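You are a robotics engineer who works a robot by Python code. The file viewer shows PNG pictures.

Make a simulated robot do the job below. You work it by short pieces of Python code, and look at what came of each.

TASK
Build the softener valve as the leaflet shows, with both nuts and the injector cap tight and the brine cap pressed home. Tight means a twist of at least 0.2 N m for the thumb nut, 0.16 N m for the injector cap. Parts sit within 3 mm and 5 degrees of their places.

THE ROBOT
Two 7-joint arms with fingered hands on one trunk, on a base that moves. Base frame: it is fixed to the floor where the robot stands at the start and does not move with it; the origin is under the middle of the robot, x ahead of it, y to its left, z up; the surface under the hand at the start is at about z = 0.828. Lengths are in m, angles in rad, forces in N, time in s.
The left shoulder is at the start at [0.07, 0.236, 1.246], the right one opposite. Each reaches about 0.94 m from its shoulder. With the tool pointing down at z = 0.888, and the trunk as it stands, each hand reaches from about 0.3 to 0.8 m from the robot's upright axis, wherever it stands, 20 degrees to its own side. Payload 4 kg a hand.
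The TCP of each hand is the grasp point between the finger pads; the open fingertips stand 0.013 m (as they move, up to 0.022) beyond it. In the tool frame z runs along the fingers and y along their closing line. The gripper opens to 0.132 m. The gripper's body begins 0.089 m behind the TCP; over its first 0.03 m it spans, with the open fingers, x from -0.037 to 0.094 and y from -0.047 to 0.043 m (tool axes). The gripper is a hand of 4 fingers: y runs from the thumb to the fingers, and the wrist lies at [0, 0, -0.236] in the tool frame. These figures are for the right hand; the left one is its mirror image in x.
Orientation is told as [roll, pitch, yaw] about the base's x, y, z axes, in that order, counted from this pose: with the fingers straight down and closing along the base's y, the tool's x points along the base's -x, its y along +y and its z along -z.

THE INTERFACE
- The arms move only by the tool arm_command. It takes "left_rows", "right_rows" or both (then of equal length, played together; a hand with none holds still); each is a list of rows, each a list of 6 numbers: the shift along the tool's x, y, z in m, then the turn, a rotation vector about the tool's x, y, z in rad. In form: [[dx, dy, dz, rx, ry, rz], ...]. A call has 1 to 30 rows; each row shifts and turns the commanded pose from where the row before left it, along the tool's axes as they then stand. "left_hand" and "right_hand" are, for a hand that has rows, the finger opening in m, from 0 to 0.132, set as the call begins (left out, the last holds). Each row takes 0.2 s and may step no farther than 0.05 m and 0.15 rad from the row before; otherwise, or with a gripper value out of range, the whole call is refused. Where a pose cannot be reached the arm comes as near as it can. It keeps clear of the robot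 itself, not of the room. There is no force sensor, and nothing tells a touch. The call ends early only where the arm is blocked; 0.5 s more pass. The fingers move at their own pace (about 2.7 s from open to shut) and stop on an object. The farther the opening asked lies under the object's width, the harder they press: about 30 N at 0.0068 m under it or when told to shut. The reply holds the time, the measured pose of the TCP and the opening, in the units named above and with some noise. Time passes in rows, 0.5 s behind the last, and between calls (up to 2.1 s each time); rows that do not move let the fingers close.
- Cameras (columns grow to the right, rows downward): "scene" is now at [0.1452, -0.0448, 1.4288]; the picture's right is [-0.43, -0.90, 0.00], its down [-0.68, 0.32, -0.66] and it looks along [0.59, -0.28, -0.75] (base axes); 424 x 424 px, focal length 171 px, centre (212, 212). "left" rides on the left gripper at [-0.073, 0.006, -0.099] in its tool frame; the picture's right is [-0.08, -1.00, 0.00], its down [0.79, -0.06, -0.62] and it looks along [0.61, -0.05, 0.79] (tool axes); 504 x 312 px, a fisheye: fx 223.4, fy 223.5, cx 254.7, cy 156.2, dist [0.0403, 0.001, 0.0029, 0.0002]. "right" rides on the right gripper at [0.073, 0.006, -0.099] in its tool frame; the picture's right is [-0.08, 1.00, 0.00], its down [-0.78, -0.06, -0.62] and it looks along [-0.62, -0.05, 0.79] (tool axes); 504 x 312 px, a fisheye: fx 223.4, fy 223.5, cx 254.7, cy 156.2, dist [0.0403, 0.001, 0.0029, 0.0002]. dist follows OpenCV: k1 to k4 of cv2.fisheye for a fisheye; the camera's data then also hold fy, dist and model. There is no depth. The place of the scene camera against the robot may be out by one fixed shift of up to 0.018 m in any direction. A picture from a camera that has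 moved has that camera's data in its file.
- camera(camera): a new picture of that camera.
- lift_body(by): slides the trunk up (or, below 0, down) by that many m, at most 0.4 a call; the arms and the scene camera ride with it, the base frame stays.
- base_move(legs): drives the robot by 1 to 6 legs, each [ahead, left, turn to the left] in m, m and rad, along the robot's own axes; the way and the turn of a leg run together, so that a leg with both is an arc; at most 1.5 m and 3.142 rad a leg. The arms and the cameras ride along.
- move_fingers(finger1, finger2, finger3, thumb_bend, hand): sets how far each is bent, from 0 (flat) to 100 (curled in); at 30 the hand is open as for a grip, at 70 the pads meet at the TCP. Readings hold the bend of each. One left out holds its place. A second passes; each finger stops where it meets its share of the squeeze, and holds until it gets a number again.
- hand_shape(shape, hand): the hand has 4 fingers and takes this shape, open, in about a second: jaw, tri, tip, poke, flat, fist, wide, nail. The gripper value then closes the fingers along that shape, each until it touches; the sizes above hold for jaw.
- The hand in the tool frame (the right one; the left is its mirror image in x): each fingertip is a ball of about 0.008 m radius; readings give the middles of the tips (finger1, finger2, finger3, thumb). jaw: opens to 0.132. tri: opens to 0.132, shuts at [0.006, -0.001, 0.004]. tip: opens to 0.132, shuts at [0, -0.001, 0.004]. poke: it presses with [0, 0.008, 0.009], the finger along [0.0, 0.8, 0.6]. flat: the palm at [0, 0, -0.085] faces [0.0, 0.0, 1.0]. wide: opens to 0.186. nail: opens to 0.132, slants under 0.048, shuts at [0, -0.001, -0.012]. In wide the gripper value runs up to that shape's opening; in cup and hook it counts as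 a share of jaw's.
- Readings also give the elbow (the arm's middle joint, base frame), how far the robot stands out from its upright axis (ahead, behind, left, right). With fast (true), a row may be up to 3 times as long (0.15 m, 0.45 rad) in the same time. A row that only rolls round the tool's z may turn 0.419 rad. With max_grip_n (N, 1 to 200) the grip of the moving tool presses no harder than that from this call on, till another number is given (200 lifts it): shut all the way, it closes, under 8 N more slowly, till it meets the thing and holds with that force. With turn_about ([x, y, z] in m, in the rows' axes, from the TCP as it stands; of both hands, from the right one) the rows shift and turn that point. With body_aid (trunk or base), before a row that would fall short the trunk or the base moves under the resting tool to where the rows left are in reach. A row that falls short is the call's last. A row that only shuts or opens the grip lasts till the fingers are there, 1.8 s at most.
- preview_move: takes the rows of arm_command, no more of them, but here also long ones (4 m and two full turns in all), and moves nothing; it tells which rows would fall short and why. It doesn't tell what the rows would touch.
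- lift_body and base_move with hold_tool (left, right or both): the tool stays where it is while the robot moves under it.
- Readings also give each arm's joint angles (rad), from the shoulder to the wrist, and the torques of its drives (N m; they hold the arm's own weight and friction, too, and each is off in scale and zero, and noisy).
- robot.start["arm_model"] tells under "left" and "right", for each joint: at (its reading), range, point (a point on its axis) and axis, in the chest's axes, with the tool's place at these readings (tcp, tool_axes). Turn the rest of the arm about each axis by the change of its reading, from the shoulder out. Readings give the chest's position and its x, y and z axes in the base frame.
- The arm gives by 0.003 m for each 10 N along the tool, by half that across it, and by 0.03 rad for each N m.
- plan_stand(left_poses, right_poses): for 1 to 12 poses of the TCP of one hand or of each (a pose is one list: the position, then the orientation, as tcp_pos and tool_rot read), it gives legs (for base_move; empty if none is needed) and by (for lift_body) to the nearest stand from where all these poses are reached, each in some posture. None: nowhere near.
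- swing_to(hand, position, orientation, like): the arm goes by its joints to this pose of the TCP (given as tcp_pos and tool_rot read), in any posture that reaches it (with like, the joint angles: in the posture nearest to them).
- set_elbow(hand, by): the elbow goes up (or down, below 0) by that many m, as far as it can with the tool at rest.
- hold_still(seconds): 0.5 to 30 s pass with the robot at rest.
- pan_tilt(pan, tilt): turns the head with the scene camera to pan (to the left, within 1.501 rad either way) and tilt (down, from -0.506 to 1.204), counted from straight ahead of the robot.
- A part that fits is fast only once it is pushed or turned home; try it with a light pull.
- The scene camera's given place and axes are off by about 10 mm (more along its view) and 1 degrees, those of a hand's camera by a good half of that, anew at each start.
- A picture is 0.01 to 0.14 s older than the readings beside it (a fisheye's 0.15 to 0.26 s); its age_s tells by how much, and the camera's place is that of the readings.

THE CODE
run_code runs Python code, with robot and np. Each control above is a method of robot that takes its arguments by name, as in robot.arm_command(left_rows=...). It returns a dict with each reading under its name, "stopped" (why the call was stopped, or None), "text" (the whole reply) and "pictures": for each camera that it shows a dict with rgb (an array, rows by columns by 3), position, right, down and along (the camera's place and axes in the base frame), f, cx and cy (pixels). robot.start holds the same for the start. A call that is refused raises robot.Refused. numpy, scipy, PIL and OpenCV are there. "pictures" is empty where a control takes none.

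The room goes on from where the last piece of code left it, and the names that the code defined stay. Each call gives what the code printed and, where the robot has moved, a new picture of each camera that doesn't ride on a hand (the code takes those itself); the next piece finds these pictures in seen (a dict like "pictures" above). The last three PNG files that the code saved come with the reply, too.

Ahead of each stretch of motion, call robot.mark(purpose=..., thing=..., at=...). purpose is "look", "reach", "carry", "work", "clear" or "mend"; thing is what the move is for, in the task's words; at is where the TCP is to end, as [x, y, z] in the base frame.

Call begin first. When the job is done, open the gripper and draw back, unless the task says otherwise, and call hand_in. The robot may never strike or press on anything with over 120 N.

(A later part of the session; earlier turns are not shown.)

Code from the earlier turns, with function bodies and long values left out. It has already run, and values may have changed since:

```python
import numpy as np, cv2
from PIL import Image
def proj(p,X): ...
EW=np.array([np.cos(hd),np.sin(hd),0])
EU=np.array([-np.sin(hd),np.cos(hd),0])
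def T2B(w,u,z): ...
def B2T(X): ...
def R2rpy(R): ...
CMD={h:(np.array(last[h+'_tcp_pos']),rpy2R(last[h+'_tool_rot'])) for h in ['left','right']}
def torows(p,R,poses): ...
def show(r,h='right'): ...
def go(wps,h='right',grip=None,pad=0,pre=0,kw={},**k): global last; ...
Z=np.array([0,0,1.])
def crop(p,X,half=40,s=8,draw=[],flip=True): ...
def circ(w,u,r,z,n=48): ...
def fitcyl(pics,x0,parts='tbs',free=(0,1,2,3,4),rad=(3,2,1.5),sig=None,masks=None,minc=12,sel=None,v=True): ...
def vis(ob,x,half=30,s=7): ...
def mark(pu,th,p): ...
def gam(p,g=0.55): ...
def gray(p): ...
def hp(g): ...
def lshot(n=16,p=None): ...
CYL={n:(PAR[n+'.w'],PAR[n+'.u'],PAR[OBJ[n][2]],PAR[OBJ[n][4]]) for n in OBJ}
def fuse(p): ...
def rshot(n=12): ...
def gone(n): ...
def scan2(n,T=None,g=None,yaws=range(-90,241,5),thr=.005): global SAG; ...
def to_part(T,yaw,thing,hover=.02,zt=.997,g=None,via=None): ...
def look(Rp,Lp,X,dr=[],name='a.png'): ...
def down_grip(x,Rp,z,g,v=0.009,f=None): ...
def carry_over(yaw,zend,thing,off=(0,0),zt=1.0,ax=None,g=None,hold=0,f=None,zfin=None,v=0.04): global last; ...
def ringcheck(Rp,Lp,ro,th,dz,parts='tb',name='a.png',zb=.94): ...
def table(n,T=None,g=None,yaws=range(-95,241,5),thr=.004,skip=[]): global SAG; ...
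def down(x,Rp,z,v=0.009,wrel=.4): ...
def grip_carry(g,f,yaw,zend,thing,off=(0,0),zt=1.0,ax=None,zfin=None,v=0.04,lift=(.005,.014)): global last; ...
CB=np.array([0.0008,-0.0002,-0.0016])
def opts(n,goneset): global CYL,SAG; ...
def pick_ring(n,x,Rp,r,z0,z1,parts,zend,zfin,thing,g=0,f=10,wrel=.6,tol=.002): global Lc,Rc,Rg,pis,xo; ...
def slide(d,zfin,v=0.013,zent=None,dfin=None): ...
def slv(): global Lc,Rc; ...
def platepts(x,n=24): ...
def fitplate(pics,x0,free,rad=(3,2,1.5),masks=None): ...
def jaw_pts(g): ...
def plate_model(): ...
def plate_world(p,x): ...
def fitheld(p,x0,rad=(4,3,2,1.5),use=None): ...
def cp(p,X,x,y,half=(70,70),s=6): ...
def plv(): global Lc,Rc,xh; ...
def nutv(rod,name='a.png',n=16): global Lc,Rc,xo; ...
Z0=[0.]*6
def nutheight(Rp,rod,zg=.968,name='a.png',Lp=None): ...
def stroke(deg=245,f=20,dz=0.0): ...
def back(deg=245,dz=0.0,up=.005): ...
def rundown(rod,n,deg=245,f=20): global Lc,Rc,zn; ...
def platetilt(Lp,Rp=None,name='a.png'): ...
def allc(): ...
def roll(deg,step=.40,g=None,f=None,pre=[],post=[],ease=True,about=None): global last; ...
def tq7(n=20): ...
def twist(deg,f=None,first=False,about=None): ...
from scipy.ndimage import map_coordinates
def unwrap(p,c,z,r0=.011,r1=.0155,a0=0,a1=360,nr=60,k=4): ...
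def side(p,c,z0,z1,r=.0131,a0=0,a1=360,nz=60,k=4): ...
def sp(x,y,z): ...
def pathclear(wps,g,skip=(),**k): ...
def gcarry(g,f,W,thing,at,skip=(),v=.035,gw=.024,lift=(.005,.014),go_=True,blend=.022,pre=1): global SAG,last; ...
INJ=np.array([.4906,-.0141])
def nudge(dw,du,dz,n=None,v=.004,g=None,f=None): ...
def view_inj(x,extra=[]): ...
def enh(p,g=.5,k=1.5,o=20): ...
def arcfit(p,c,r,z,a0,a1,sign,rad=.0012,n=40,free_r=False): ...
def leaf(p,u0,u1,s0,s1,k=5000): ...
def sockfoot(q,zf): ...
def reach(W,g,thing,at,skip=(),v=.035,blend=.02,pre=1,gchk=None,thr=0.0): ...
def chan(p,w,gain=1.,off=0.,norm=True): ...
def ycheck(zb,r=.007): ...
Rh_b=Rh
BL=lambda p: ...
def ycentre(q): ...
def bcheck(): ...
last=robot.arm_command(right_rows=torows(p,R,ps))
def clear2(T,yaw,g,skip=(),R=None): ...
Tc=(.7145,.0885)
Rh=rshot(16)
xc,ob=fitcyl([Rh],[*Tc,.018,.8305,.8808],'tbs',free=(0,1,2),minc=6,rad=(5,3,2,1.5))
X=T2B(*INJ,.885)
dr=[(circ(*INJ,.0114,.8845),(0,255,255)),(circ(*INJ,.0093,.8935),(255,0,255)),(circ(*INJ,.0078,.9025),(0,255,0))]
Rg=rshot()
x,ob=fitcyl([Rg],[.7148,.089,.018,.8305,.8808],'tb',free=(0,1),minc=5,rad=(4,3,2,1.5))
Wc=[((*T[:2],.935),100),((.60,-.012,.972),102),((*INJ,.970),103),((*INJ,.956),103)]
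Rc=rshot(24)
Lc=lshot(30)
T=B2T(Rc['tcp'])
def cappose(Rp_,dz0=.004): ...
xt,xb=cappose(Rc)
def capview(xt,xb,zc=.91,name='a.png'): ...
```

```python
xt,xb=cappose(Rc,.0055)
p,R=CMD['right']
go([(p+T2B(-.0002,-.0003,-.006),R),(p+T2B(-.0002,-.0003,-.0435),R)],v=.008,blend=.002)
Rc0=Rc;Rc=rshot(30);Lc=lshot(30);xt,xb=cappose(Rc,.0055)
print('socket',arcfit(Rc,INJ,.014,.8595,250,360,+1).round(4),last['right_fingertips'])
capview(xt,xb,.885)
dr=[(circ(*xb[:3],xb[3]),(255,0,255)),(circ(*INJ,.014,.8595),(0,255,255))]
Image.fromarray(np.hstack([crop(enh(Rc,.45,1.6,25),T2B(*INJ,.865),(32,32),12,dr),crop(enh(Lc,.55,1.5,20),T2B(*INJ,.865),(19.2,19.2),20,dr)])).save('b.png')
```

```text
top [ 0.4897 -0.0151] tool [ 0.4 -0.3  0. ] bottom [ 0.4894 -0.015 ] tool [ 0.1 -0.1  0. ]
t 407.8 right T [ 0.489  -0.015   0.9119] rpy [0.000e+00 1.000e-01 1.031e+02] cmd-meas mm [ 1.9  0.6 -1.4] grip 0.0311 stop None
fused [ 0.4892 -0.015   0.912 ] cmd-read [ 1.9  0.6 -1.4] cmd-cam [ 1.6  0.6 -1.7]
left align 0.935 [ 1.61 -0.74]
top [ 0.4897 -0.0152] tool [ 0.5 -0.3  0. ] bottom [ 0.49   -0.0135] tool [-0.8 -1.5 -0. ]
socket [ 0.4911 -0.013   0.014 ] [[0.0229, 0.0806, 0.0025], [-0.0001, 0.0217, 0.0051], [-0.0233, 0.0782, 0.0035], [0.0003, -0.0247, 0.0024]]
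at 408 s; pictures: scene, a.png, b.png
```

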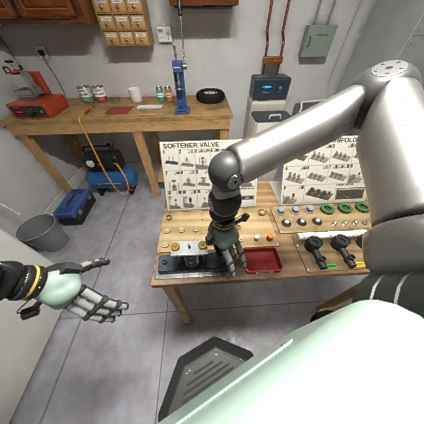

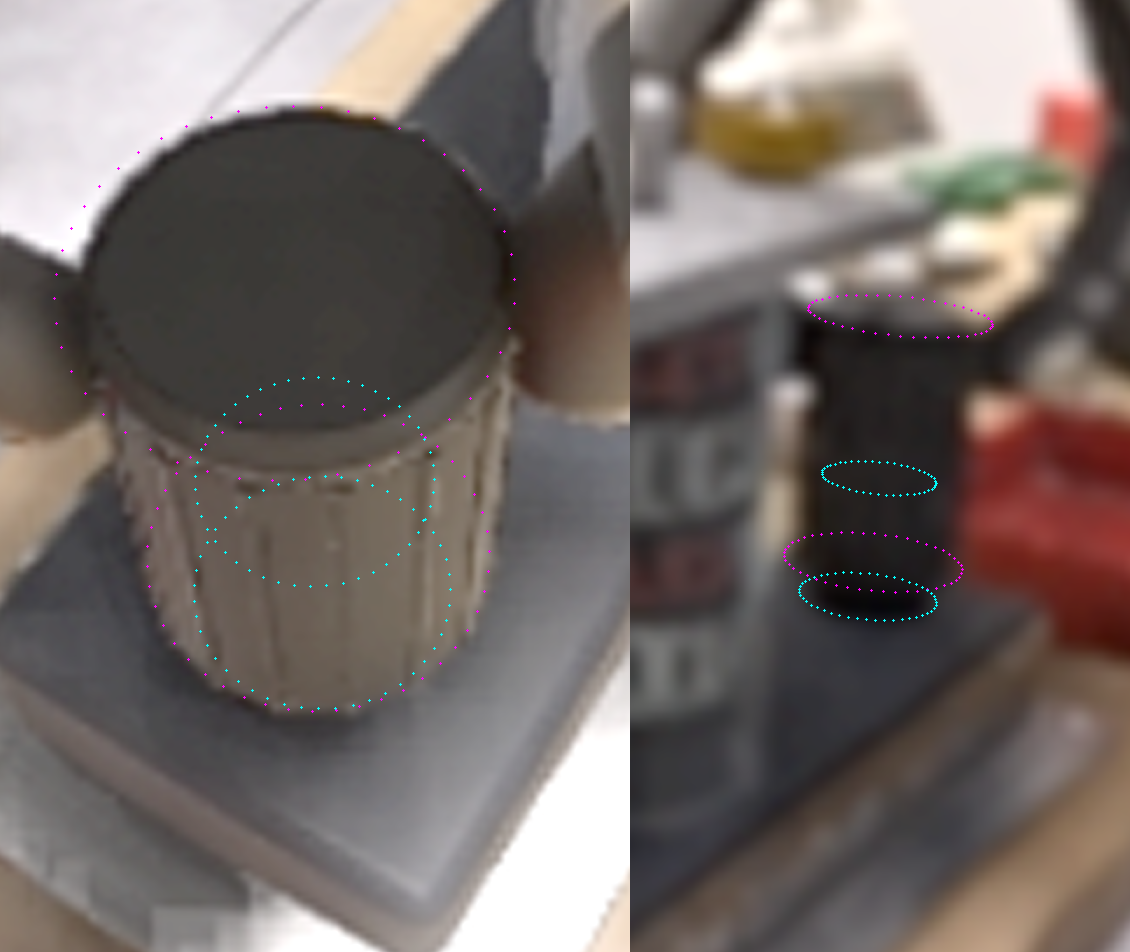

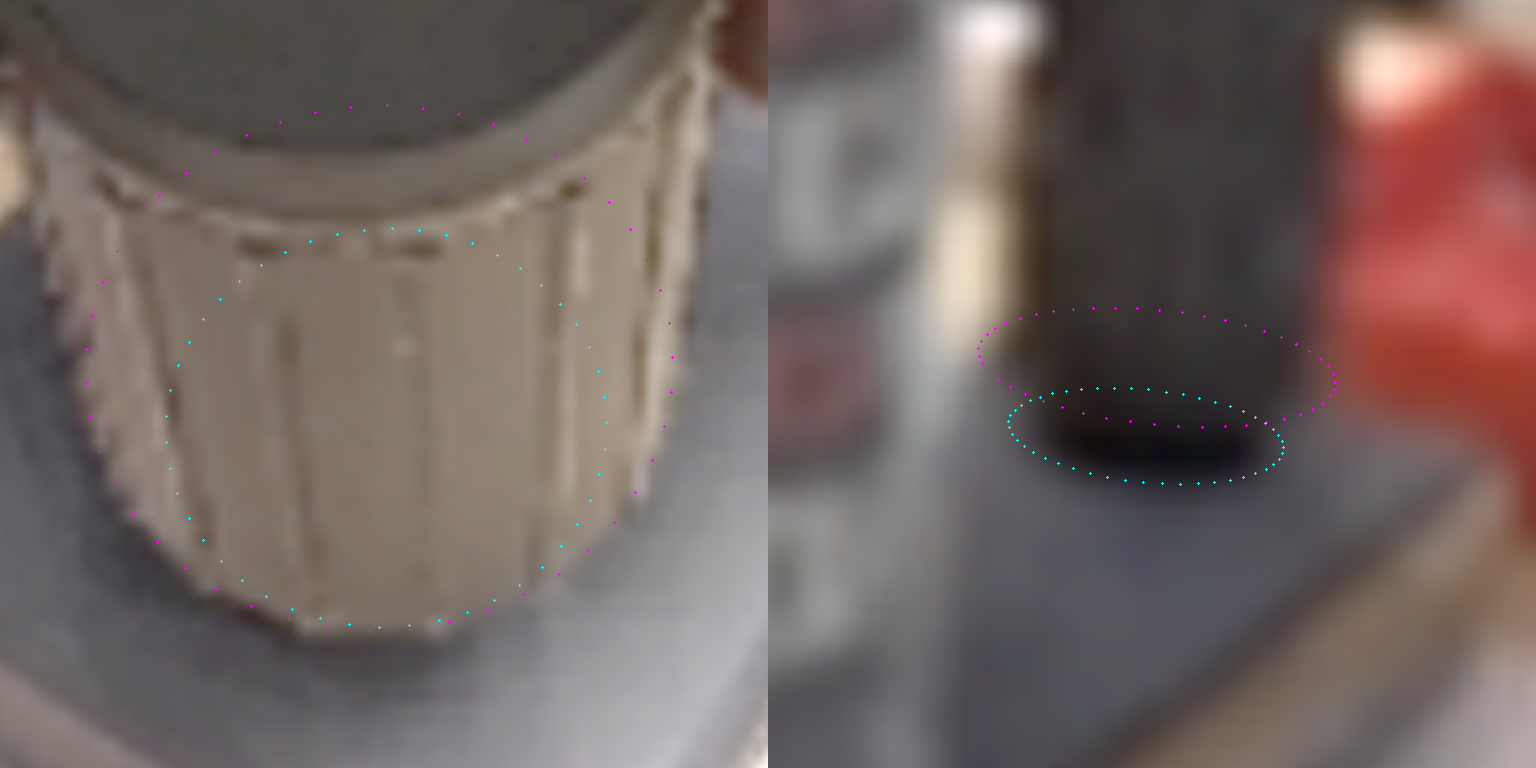

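```python
p,R=CMD['right']
ps=[(p+T2B(*d),R) for d in [(.0008,.0002,-.0003),(.0008,.0002,-.002),(.0008,.0002,-.004),(.0008,.0002,-.0058)]]
last=robot.arm_command(right_rows=torows(p,R,ps));CMD['right']=ps[-1];show(last)
Rc1=Rc;Lc1=Lc;Rc=rshot(30);Lc=lshot(30);xt,xb=cappose(Rc,.0055);print(last['right_fingertips'],last['right_joint torques'])
Image.fromarray(np.hstack([crop(enh(q,.5,1.3,15),q['tcp']+[0,0,-.02],(40,55),8) for q in (Rc1,Rc)])).save('a.png')
dr=[(circ(*INJ,.014,.8595),(0,255,255)),(circ(*INJ,.018,.911),(255,0,255))]
Image.fromarray(np.hstack([crop(enh(q,.55,1.5,20),T2B(*INJ,.887),(20,28),16,dr) for q in (Lc1,Lc)])).save('b.png')
```

```text
t 408.8 right T [ 0.4911 -0.0152  0.9099] rpy [  0.    0.2 103.1] cmd-meas mm [ 0.6  1.  -5.2] grip 0.0313 stop None
fused [ 0.4904 -0.015   0.9104] cmd-read [ 0.6  1.  -5.2] cmd-cam [ 2.1  0.6 -6.1]
left align 0.935 [ 2.01 -0.85]
top [ 0.4902 -0.0148] tool [-0.2  0.1 -0. ] bottom [ 0.4907 -0.0142] tool [-0.4 -0.7 -0. ]
[[0.0229, 0.078, 0.0031], [0.0002, 0.022, 0.0049], [-0.0233, 0.0782, 0.0035], [0.0003, -0.0247, 0.0024]] [12.52, -2.05, 4.05, -0.78, 0.13, -0.13, 0.13]
at 409 s; pictures: scene, a.png, b.png
```

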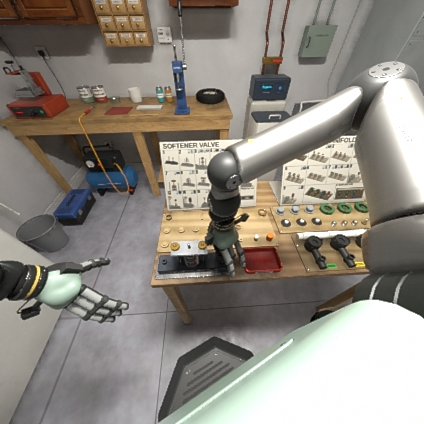

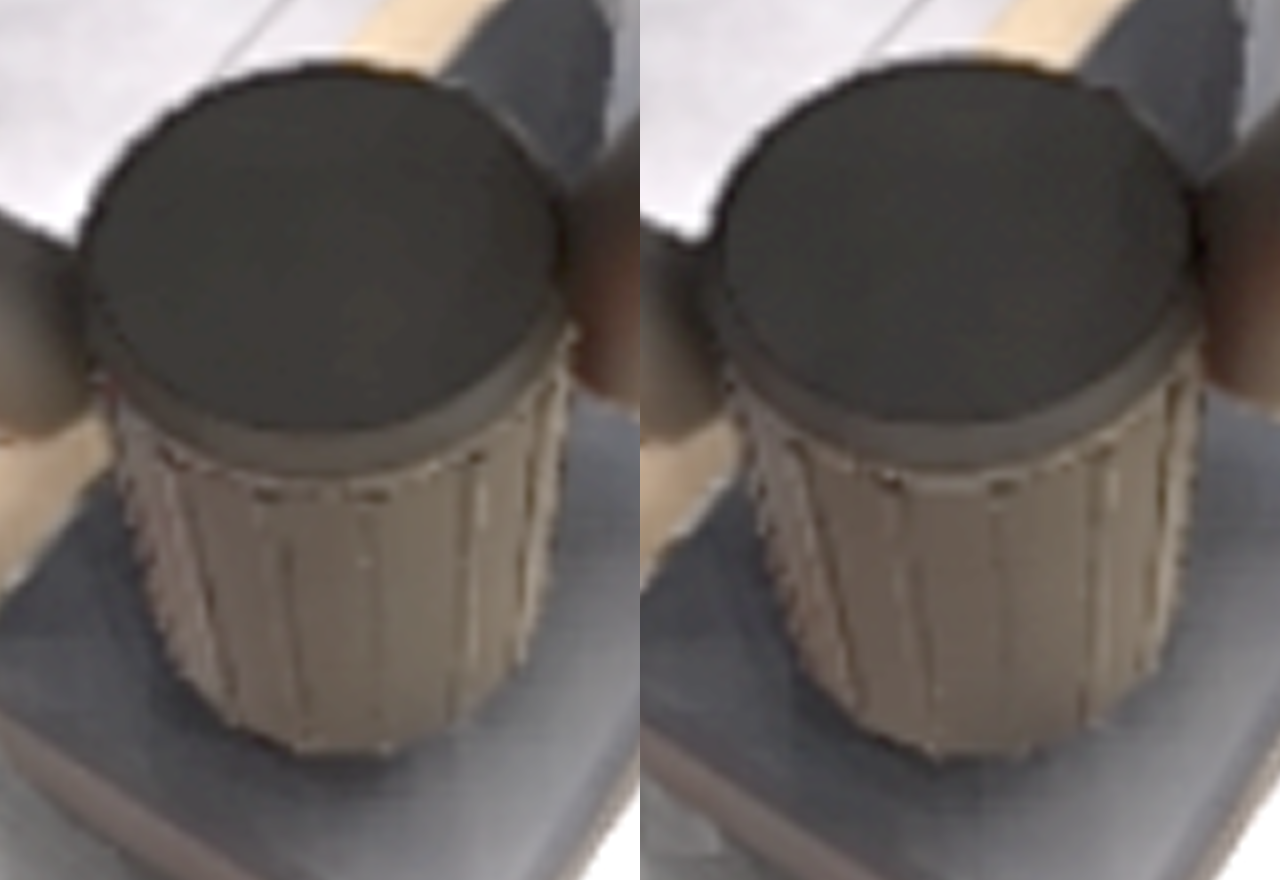

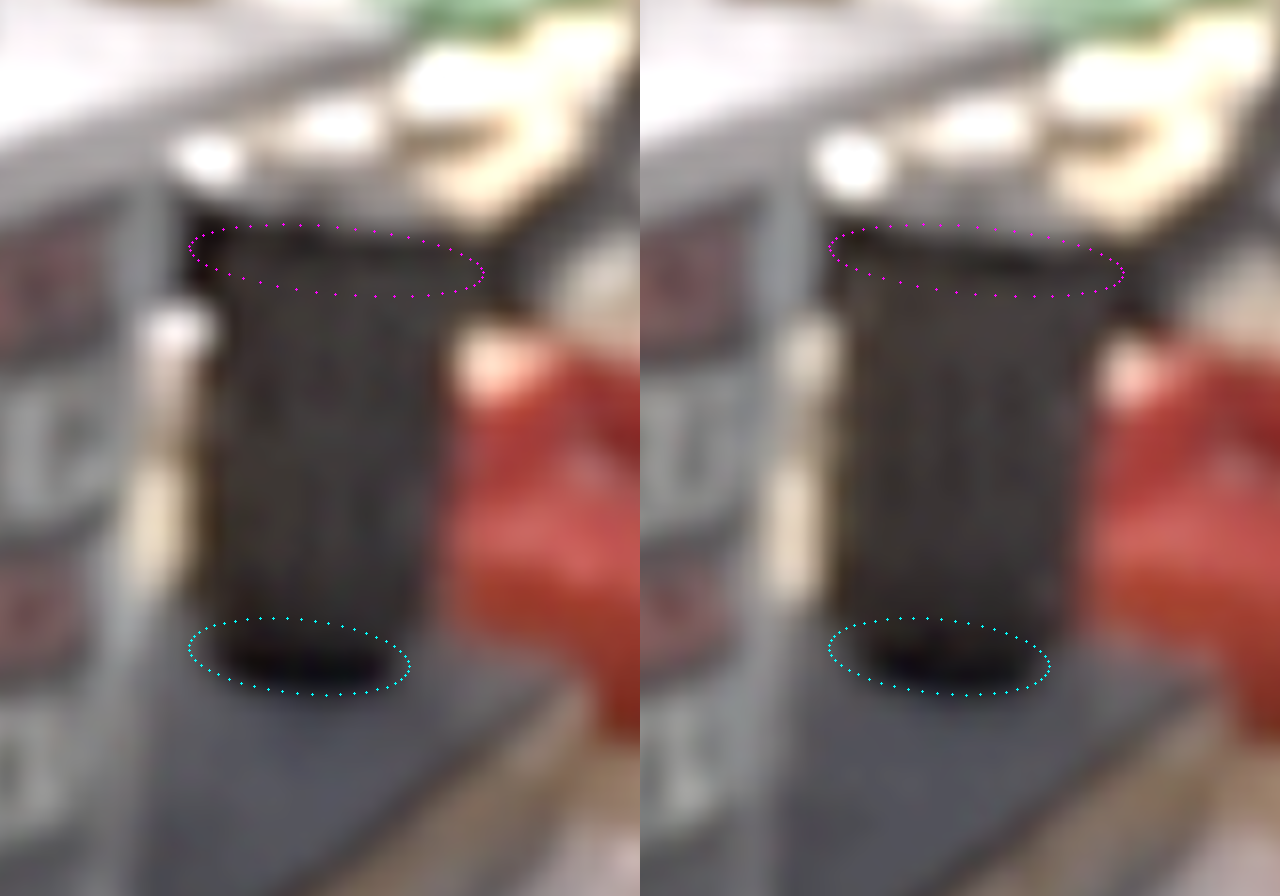

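```python
mark('work','injector cap',T2B(*INJ,.906))
p,R=CMD['right'];d=R.T@T2B(-.0006,-.0005,.002)
AB=[0.0,-.0004,0]
Rcap0=Rc;Lcap0=Lc
roll(65,step=.3,f=20,pre=[[*d,0,0,0]],about=AB)
Rc=rshot(30);Lc=lshot(30);xt,xb=cappose(Rc,.0055);print(last['right_fingertips'],last['right_joint torques'])
Image.fromarray(np.hstack([crop(enh(q,.5,1.3,15),q['tcp']+[0,0,-.02],(40,55),8) for q in (Rcap0,Rc)])).save('a.png')
Image.fromarray(np.hstack([crop(enh(q,.55,1.5,20),T2B(*INJ,.887),(20,28),16,dr) for q in (Lcap0,Lc)])).save('b.png')
```

```text
t 410.4 right T [ 0.4889 -0.0154  0.9097] rpy [ 0.1  0.1 38. ] cmd-meas mm [ 2.2  1.2 -3. ] grip 0.0309 stop None
yaw cmd 38.0 tq [14.73, -1.34, 5.73, -1.58, -0.2, -0.51, 0.06] q7 0.824
fused [ 0.489  -0.0145  0.9099] cmd-read [ 2.2  1.2 -3. ] cmd-cam [ 2.  -0.7 -3.5]
left align 0.931 [ 1.68 -0.74]
top [ 0.489  -0.0149] tool [ 0.3 -0.2 -0. ] bottom [ 0.4895 -0.0148] tool [-0.  -0.6 -0. ]
[[0.0234, 0.0768, 0.0027], [0.0002, 0.022, 0.0049], [-0.0233, 0.0782, 0.0035], [0.0002, -0.0232, 0.0026]] [14.73, -1.34, 5.73, -1.58, -0.2, -0.51, 0.06]
at 410 s; pictures: scene, a.png, b.png
```

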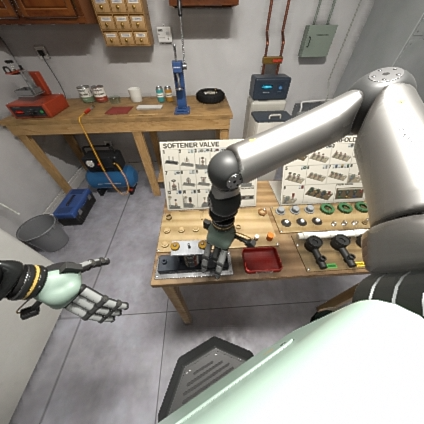

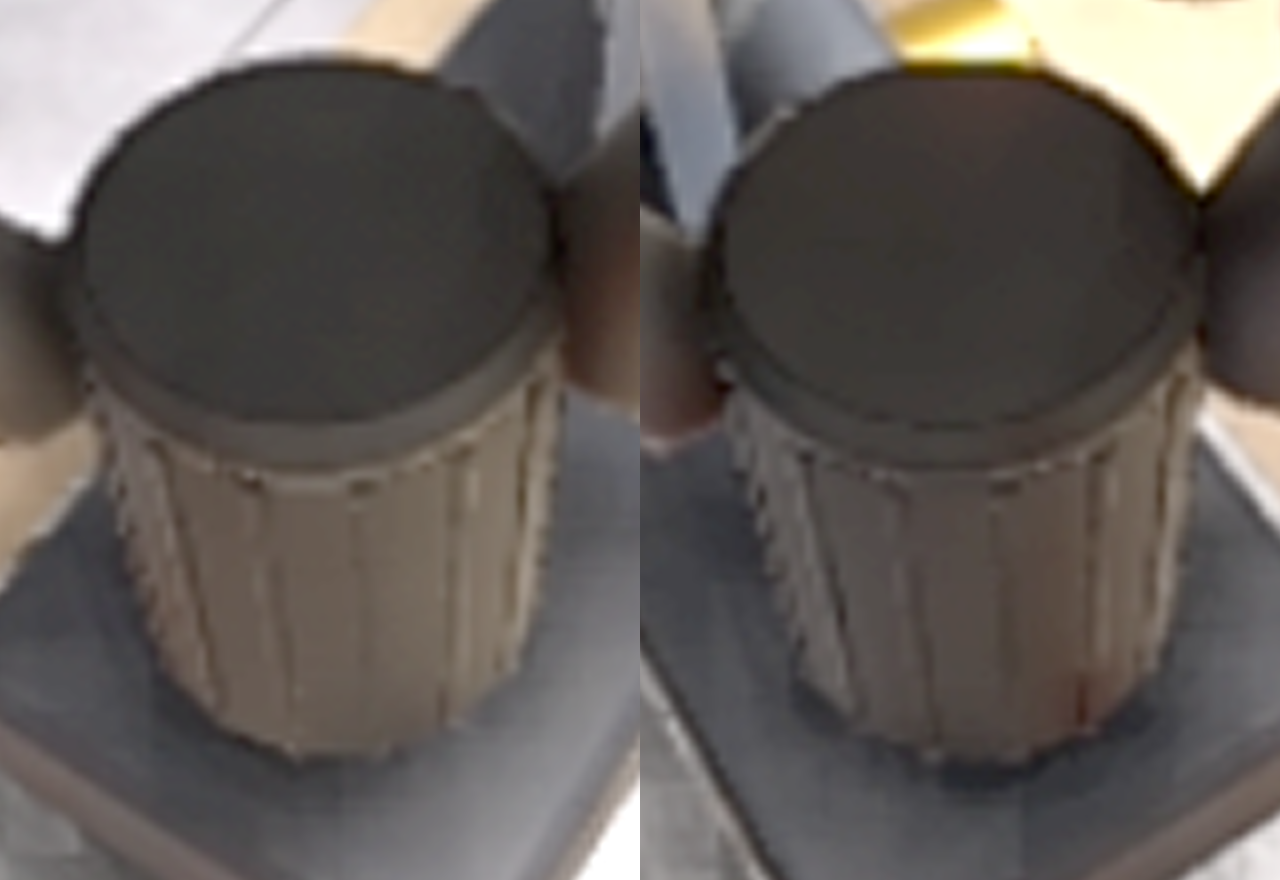

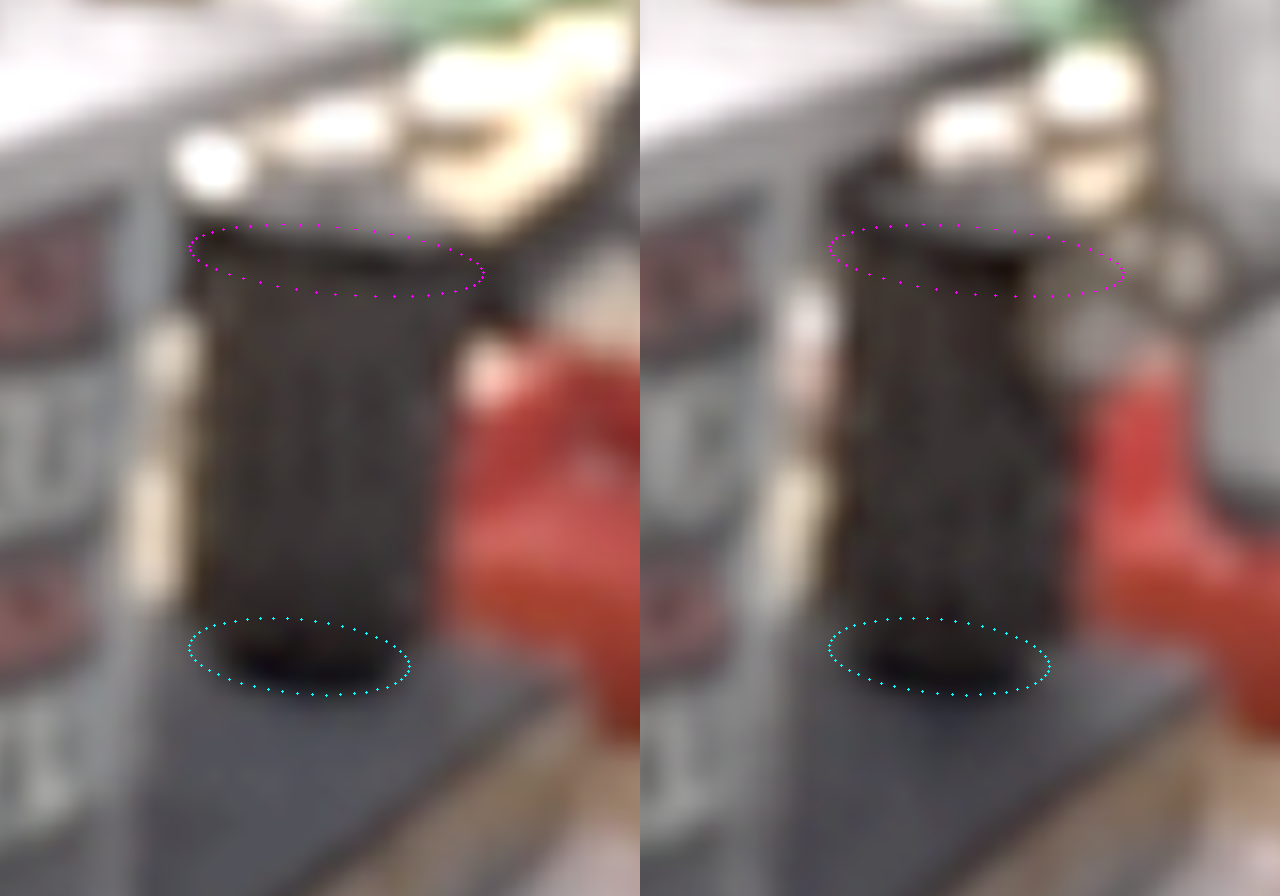

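```python
def captop(q,zg):
    G=gam(q,.45);T=B2T(q['tcp'])
    a=arcfit(G,(.4902,-.0146),.018,zg-.0503,np.degrees(np.arctan2(*(B2T(q['position'])[:2]-INJ)[::-1]))-60,np.degrees(np.arctan2(*(B2T(q['position'])[:2]-INJ)[::-1]))+60,-1,rad=.002)
    x,ob=fitcyl([G],[.4902,-.0146,.0178,zg-.0503,zg],'t',free=(0,1,4),minc=4,rad=(4,3,2,1.5),sig=[.0004,.0004,1,1,.01],v=False)
    print('   cap top',x.round(4));return x
zcap=.9155;CAPLOG=[]
def capback(deg=67,up=.0012):
    roll(-deg,step=.35,g=.041,pre=[Z0,[0,0,-up,0,0,0]][:1],post=[],about=AB)
def capstroke(deg=67,f=20,dz=.0004):
    roll(deg,step=.3,g=0.0,f=f,pre=[Z0,[0,0,dz,0,0,0]] if dz else [Z0],about=AB)
    return last['right_joint torques'][6],np.linalg.norm((np.array(last['right_tcp_pos'])-CMD['right'][0])[:2])
import io,contextlib
for i in range(4):
    capback(66)
    q=rshot(12);l=lshot(20);x=captop(q,zcap);zcap=x[4];CAPLOG.append((q,l))
    tq,off=capstroke(66,dz=.0004)
    if tq>.25 or off>.0045:break
Rc=rshot(20);Lc=lshot(20)
Image.fromarray(np.hstack([crop(enh(q,.5,1.3,15),T2B(*INJ,.89),(40,55),4.5) for q,l in CAPLOG])).save('a.png')
Image.fromarray(np.hstack([crop(enh(l,.55,1.5,20),T2B(*INJ,.887),(16,28),12,dr) for q,l in CAPLOG])).save('b.png')
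```

```text
t 412.8 right T [ 0.4896 -0.0164  0.9084] rpy [ 1.000e-01 -3.000e-01  1.042e+02] cmd-meas mm [ 1.5  1.7 -1.7] grip 0.0409 stop None
yaw cmd 104.0 tq [15.33, -2.51, 6.46, -1.17, 0.02, 0.02, 0.1] q7 -0.333
fused [ 0.4897 -0.016   0.9089] cmd-read [ 1.5  1.7 -1.7] cmd-cam [ 1.3  0.9 -2.6]
left align 0.934 [ 1.61 -0.93]
   cap top [ 0.491  -0.0143  0.0178  0.8652  0.9166]
t 415.2 right T [ 0.4912 -0.0153  0.9081] rpy [-0.1  0.1 37.6] cmd-meas mm [-0.1  1.  -1.8] grip 0.0287 stop None
yaw cmd 38.0 tq [16.18, -1.15, 7.19, -1.58, -0.52, -0.39, 0.11] q7 0.827
t 417.7 right T [ 0.4899 -0.0158  0.9092] rpy [1.000e-01 3.000e-01 1.042e+02] cmd-meas mm [ 1.2  1.1 -2.9] grip 0.042 stop None
yaw cmd 104.0 tq [16.43, -2.27, 6.77, -0.31, -0.04, -0.05, 0.09] q7 -0.326
fused [ 0.4896 -0.016   0.9084] cmd-read [ 1.2  1.1 -2.9] cmd-cam [ 1.9  1.5 -1.3]
left align 0.936 [ 1.57 -0.69]
   cap top [ 0.4878 -0.0115  0.0178  0.8663  0.9118]
t 420.0 right T [ 0.4892 -0.0152  0.908 ] rpy [ 0.1  0.1 37.9] cmd-meas mm [ 1.9  0.9 -2.1] grip 0.0313 stop None
yaw cmd 38.0 tq [16.03, -1.67, 7.17, -2.09, 0.21, -0.7, 0.05] q7 0.826
t 422.5 right T [ 0.4907 -0.0162  0.9084] rpy [4.000e-01 1.000e-01 1.044e+02] cmd-meas mm [ 0.4  1.5 -2.5] grip 0.0415 stop None
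yaw cmd 104.0 tq [16.0, -2.47, 6.38, -0.65, 0.0, 0.01, 0.12] q7 -0.33
fused [ 0.4902 -0.0158  0.9079] cmd-read [ 0.4  1.5 -2.5] cmd-cam [ 1.3  0.7 -1.6]
left align 0.932 [ 1.8  -0.95]
   cap top [ 0.4892 -0.0118  0.0178  0.8615  0.9111]
t 424.7 right T [ 0.4898 -0.0142  0.907 ] rpy [-0.1  0.1 37.8] cmd-meas mm [ 1.3 -0.1 -1.5] grip 0.031 stop None
yaw cmd 38.0 tq [16.48, -1.86, 6.54, -1.24, -0.64, -0.45, 0.17] q7 0.829
t 427.1 right T [ 0.4885 -0.0146  0.9083] rpy [2.000e-01 1.000e-01 1.039e+02] cmd-meas mm [ 2.6 -0.1 -2.8] grip 0.0411 stop None
yaw cmd 104.0 tq [16.25, -2.32, 6.8, -0.08, -0.05, -0.06, 0.14] q7 -0.325
fused [ 0.4888 -0.0143  0.9077] cmd-read [ 2.6 -0.1 -2.8] cmd-cam [ 2.1 -0.8 -1.6]
left align 0.943 [ 1.61 -0.4 ]
   cap top [ 0.4895 -0.0145  0.0178  0.8608  0.9151]
t 429.6 right T [ 0.4887 -0.0127  0.9061] rpy [-0.1  0.  37.8] cmd-meas mm [ 2.4 -1.5 -1. ] grip 0.0309 stop None
yaw cmd 38.0 tq [16.53, -1.36, 6.51, -1.48, -0.71, -0.33, 0.14] q7 0.827
fused [ 0.4887 -0.0136  0.9063] cmd-read [ 2.4 -1.5 -1. ] cmd-cam [ 2.3  0.2 -1.3]
left align 0.923 [ 1.46 -0.64]
at 430 s; pictures: scene, a.png, b.png
```

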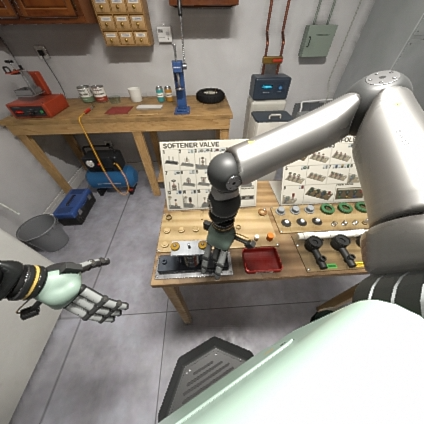

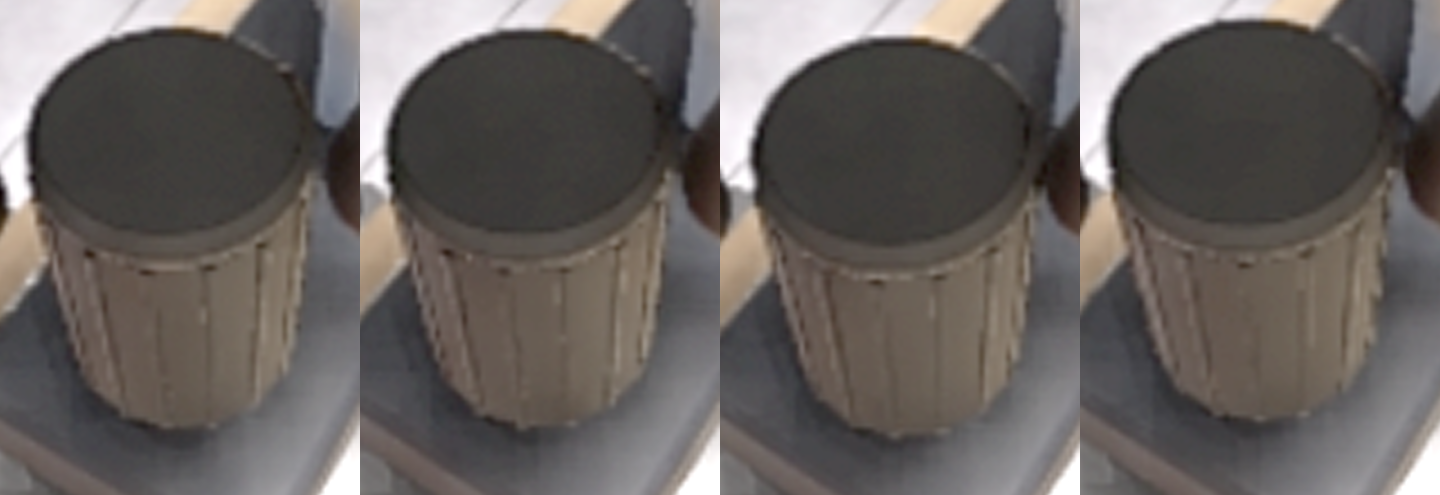

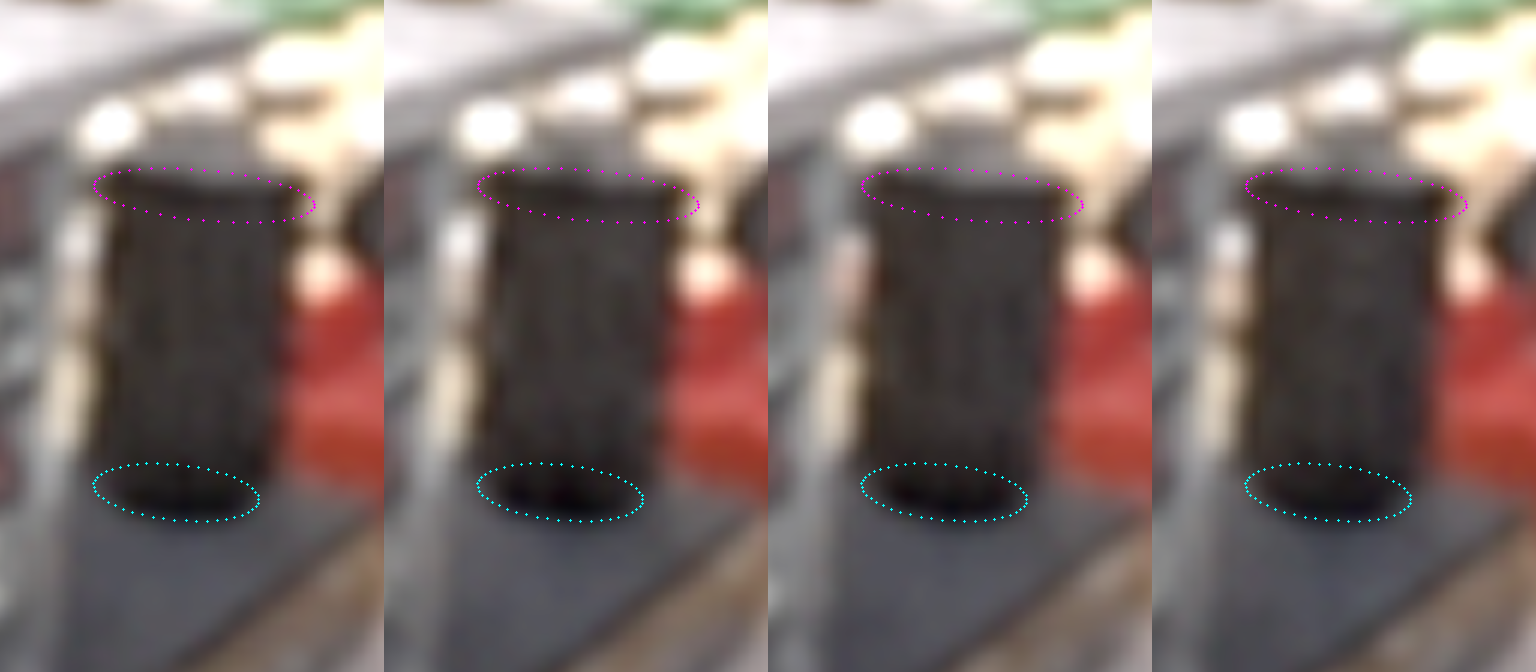

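```python
def capz(l):
    C=B2T(l['position']);a0=np.arctan2(C[1]-INJ[1],C[0]-INJ[0]);A=a0+np.radians(np.linspace(-30,12,12));Zs=np.linspace(.900,.930,301)
    P=np.stack([INJ[0]+.0165*np.cos(A)+0*Zs[:,None],INJ[1]+.0165*np.sin(A)+0*Zs[:,None],Zs[:,None]+0*A],-1).reshape(-1,3)@np.stack([EW,EU,Z])
    uv=proj(l,P);I=map_coordinates(l['rgb'].astype(float).mean(2),[uv[:,1],uv[:,0]],order=3).reshape(301,-1).mean(1)
    lo=I[20:90].mean();hi=I[150:235].max();k=np.argmax((I>(lo+hi)/2)&(Zs>.908));return Zs[k],lo,hi,I
import matplotlib;matplotlib.use('Agg')
import matplotlib.pyplot as plt
plt.figure(figsize=(12,7))
for n,l in [('hover',Lc1),('0',Lcap0)]+[(str(65+66*i),l) for i,(q,l) in enumerate(CAPLOG)]+[('329',Lc)]:
    z,lo,hi,I=capz(l);print(n,round(z,4),round(lo),round(hi));plt.plot(np.linspace(900,930,301),I,label=n)
plt.legend();plt.grid();plt.savefig('a.png')
```

```text
Traceback (most recent call last):
  File "code178", line 6, in <module>
    import matplotlib;matplotlib.use('Agg')
    ^^^^^^^^^^^^^^^^^
ModuleNotFoundError: No module named 'matplotlib'
at 430 s; pictures: none, as the robot has not moved
```

```python
for n,l in [('hover',Lc1),('0',Lcap0)]+[(str(65+66*i),l) for i,(q,l) in enumerate(CAPLOG)]+[('329',Lc)]:
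    z,lo,hi,I=capz(l);print(n,round(z,4),round(lo),round(hi),I[100:240:10].round())
# right camera: cap top against the fixed body corner, by picture alignment
def warpto(q,ref,X,half):
    a=gray(ref).astype(np.float32);b=gray(q).astype(np.float32);c=proj(ref,X).round().astype(int);c2=proj(q,X)-proj(ref,X)
    m=np.zeros(a.shape,np.uint8);m[max(0,c[1]-half):c[1]+half,max(0,c[0]-half):c[0]+half]=255
    W=np.eye(2,3,dtype=np.float32);W[:,2]=c2
    t=a[max(0,c[1]-half):c[1]+half,max(0,c[0]-half):c[0]+half];W[:,2]+=[max(0,c[0]-half),max(0,c[1]-half)];W0=W.copy()
    cc,W=cv2.findTransformECC(t,b,W,cv2.MOTION_TRANSLATION,(3,100,1e-6),None,3);return (W-W0)[:,2]
ref=CAPLOG[0][0]
for q,l in CAPLOG:
    print([warpto(q,ref,T2B(*X),h).round(2) for X,h in (((.4902,-.0146,.917),32),((.521,-.04,.86),12),((.535,.0,.835),14))])
```

```text
hover 0.9199 18 55 [18. 18. 17. 17. 15. 14. 13. 16. 21. 29. 38. 45. 50. 53.]
0 0.9184 19 59 [19. 18. 17. 16. 14. 15. 19. 27. 36. 44. 50. 54. 56. 57.]
65 0.9178 17 55 [17. 17. 15. 14. 14. 16. 21. 30. 39. 46. 51. 54. 55. 55.]
131 0.9185 19 55 [18. 17. 15. 14. 14. 16. 20. 27. 34. 40. 45. 48. 50. 53.]
197 0.917 18 53 [18. 18. 17. 16. 17. 21. 28. 36. 43. 49. 52. 53. 53. 53.]
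263 0.9174 19 52 [18. 17. 15. 14. 15. 19. 25. 33. 40. 46. 50. 51. 51. 52.]
329 0.9169 15 50 [14. 13. 12. 12. 14. 19. 26. 33. 39. 43. 44. 46. 47. 49.]
[array([-0.24,  0.07], dtype=float32), array([-0.03,  0.02], dtype=float32), array([ 0.11, -0.13], dtype=float32)]
[array([-0.16, -0.05], dtype=float32), array([ 1.77, -0.08], dtype=float32), array([ 0.15, -0.2 ], dtype=float32)]
[array([-1.96, -2.29], dtype=float32), array([ 0.39, -1.79], dtype=float32), array([-1.33, -1.08], dtype=float32)]
[array([-0.51,  2.09], dtype=float32), array([1.44, 1.88], dtype=float32), array([0.02, 1.13], dtype=float32)]
at 430 s; pictures: none, as the robot has not moved
```

```python
def capback(deg): roll(-deg,step=.38,g=.041,pre=[[0,0,-.0002,0,0,0],[0,0,-.0002,0,0,0]],about=AB)
def capstroke(deg,f=20,dz=.0003):
    roll(deg,step=.34,g=0.0,f=f,pre=[[0,0,.0003,0,0,0],[0,0,.0001+dz,0,0,0]],about=AB)
    return last['right_joint torques'][6],np.linalg.norm((np.array(last['right_tcp_pos'])-CMD['right'][0])[:2])
captot=329;HZ=[]
def caprun(n,f=20):
    global captot,Rc,Lc
    for i in range(n):
        y=np.degrees(R2rpy(CMD['right'][1])[2])
        with contextlib.redirect_stdout(io.StringIO()):
            capback(106-y);l=lshot(24);q=rshot(4);g0=last['right_grip_width']
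            z=capz(l)[0];HZ.append((captot,z));CAPLOG.append((q,l))
            tq,off=capstroke(70,f)
        captot+=70
        print('t',last['t'],'z before',round(z,4),'open',g0,'tot',captot,'tq',tq,'off',round(off*1e3,1),'grip',last['right_grip_width'],'T',B2T(np.array(last['right_tcp_pos'])).round(4),last['stopped'])
        if tq>.26 or off>.0045 or last['stopped']:return True
caprun(5)
Image.fromarray(np.hstack([crop(enh(q,.5,1.3,15),T2B(*INJ,.89),(40,55),3.6) for q,l in CAPLOG[-5:]])).save('a.png')
Image.fromarray(np.hstack([crop(enh(l,.55,1.5,20),T2B(*INJ,.887),(15,28),10,dr) for q,l in CAPLOG[-5:]])).save('b.png')
```

```text
t 434.7 z before 0.9168 open 0.0413 tot 399 tq 0.15 off 2.4 grip 0.0309 T [ 0.4887 -0.0142  0.9062] None
t 440.0 z before 0.9172 open 0.0404 tot 469 tq 0.07 off 1.5 grip 0.0299 T [ 0.4896 -0.0143  0.9062] None
t 445.2 z before 0.916 open 0.0422 tot 539 tq 0.07 off 1.7 grip 0.0308 T [ 0.4894 -0.0143  0.9065] None
t 450.4 z before 0.9167 open 0.0409 tot 609 tq 0.09 off 4.6 grip 0.0302 T [ 0.4871 -0.0165  0.9053] None
at 450 s; pictures: scene, a.png, b.png
```

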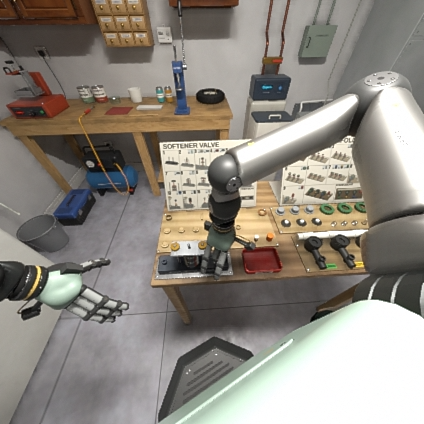

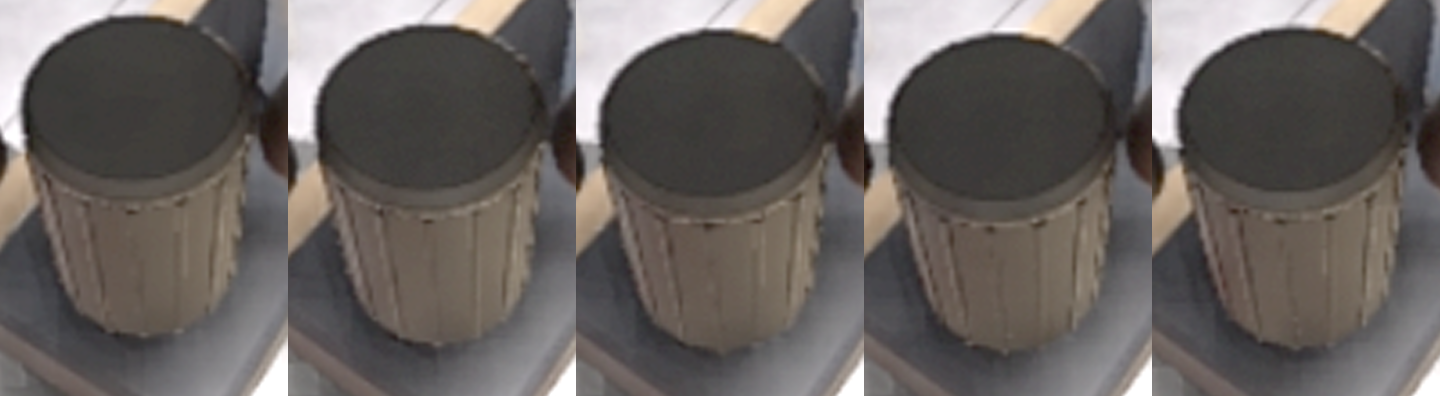

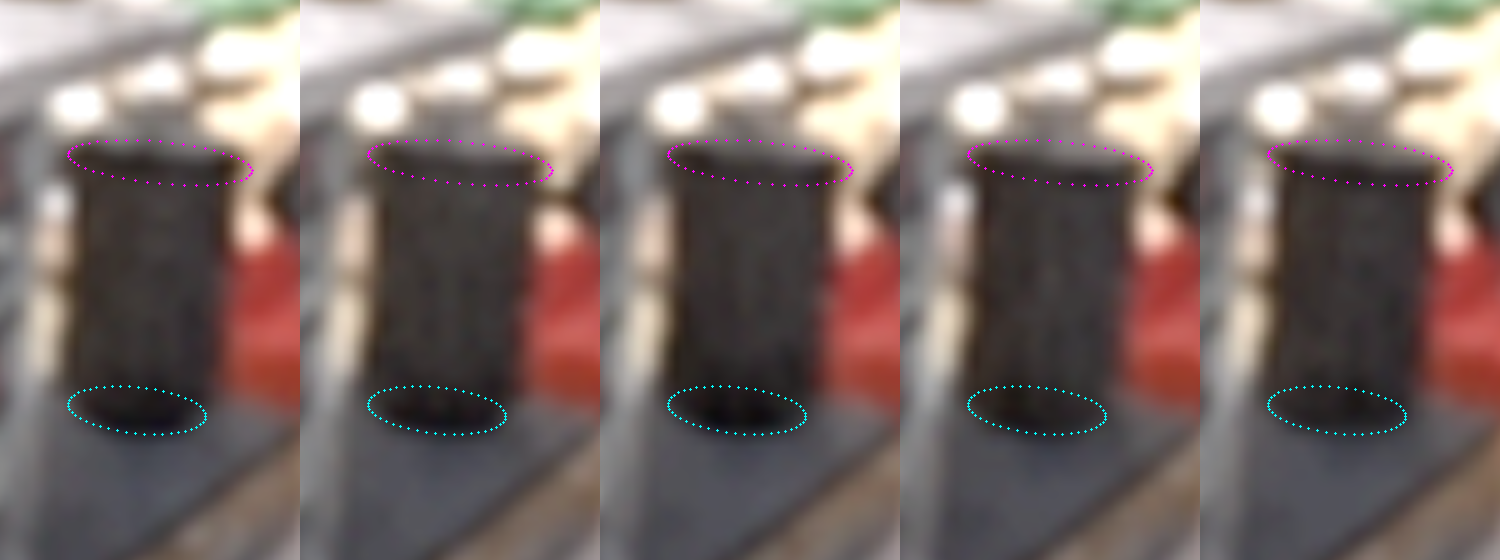

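```python
Rc=rshot(20);Lc=lshot(30);print(capz(Lc)[:3],last['right_joint torques'],last['right_fingertips'],last['right_tool_rot'],B2T(CMD['right'][0]))
T=B2T(Rc['tcp']);xt,xb=cappose(Rc,.9135-T[2])
X=T2B(*INJ,.89)
Image.fromarray(np.hstack([crop(enh(Rc,.5,1.3,15),X,(70,68),7,[(circ(*INJ,.018,.9135),(255,0,255)),(circ(*INJ,.018,.8632),(255,0,255))]),crop(enh(Lc,.7,1.2,10),X,(30,47.6),10,dr)])).save('a.png')
H=np.array([(0,.9184),(65,.9178),(131,.9185),(197,.917),(263,.9174)]+HZ+[(609,capz(Lc)[0])]);print(np.polyfit(H[:,0]/360,H[:,1]*1e3,1))
```

```text
fused [ 0.4881 -0.0164  0.9054] cmd-read [ 4.   2.2 -1.4] cmd-cam [ 1.9  2.  -1.7]
left align 0.928 [ 1.94 -0.79]
(np.float64(0.9171), np.float64(14.077123408491834), np.float64(44.25428037320612)) [17.74, -1.53, 7.77, -2.17, 0.16, -0.91, 0.09] [[0.0234, 0.078, 0.0038], [-0.0003, 0.0217, 0.0048], [-0.0234, 0.0795, 0.0032], [0.0011, -0.0246, 0.003]] [-0.002, 0.002, 0.623] [ 0.49108998 -0.01425856  0.9039    ]
top [ 0.4893 -0.0155] tool [-1.4 -0.5 -0. ] bottom [ 0.489  -0.0153] tool [-1.4 -0.2 -0. ]
[ -1.02248993 918.14235897]
at 450 s; pictures: a.png
```

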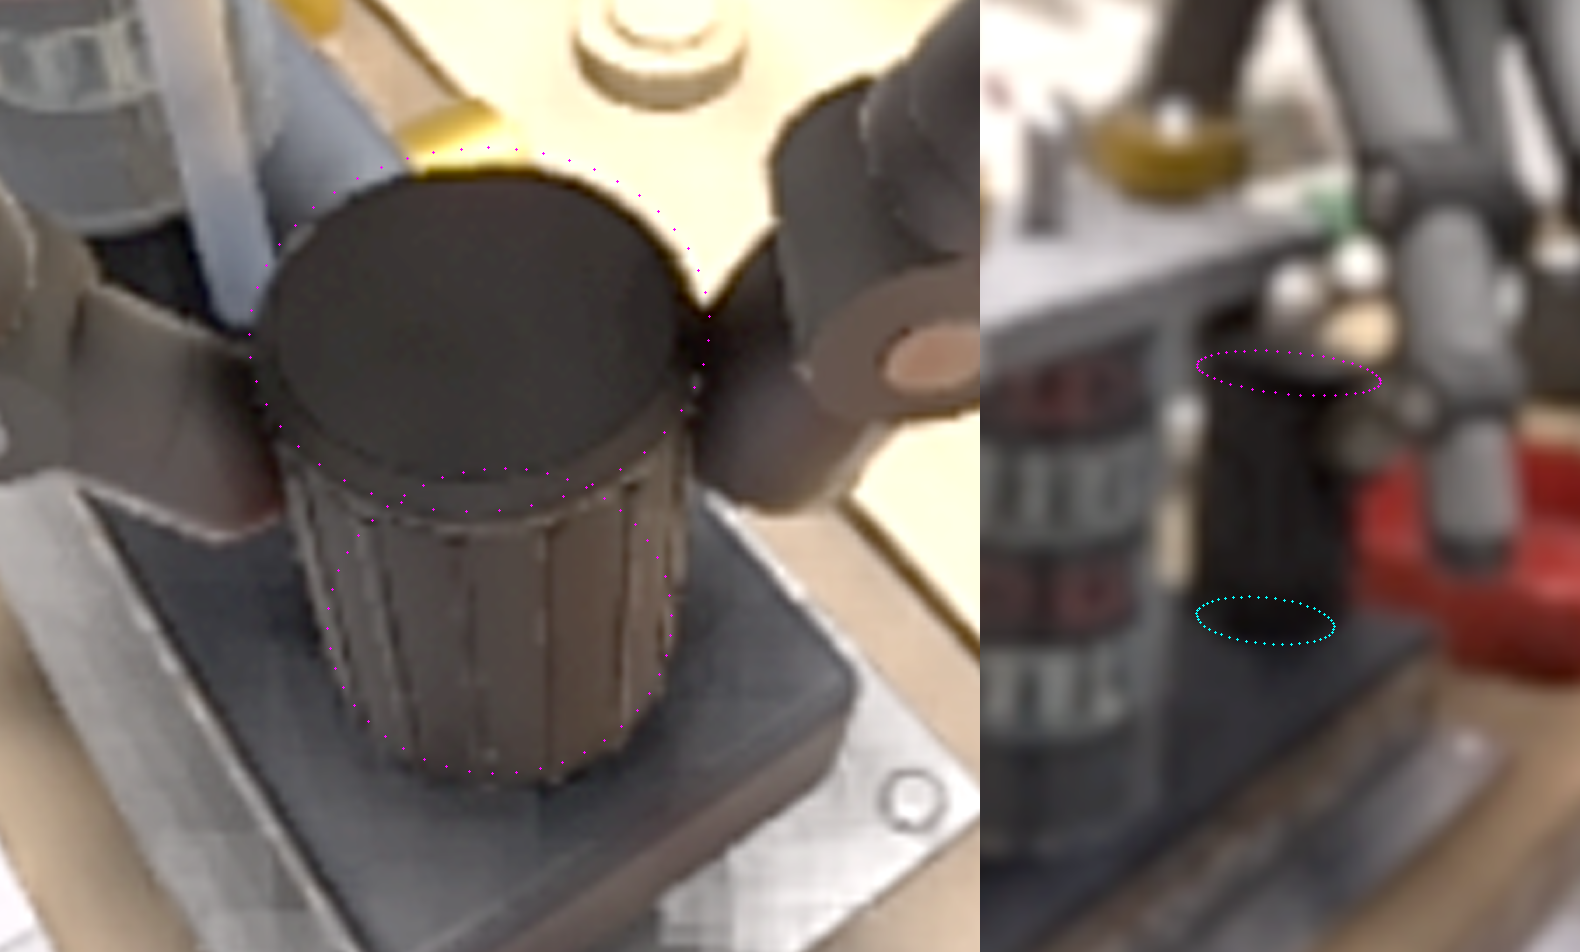

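```python
ims=[leaf(q,-.145,-.065,.02,.075,9000) for q in (Rh_b,)]+[leaf(Rg,-.145,-.065,.02,.075,9000)]
for n in ('Rh_y','Rh_sc'): ims.append(leaf(globals()[n],-.145,-.065,.02,.075,9000))
Image.fromarray(np.vstack([np.hstack(ims[:2]),np.hstack(ims[2:])])).save('a.png')
Image.fromarray(crop(Rh_b,[504-560/2.5,312-75/2.5],(30,22),22)).save('b.png')
```

```text
at 450 s; pictures: a.png, b.png
```

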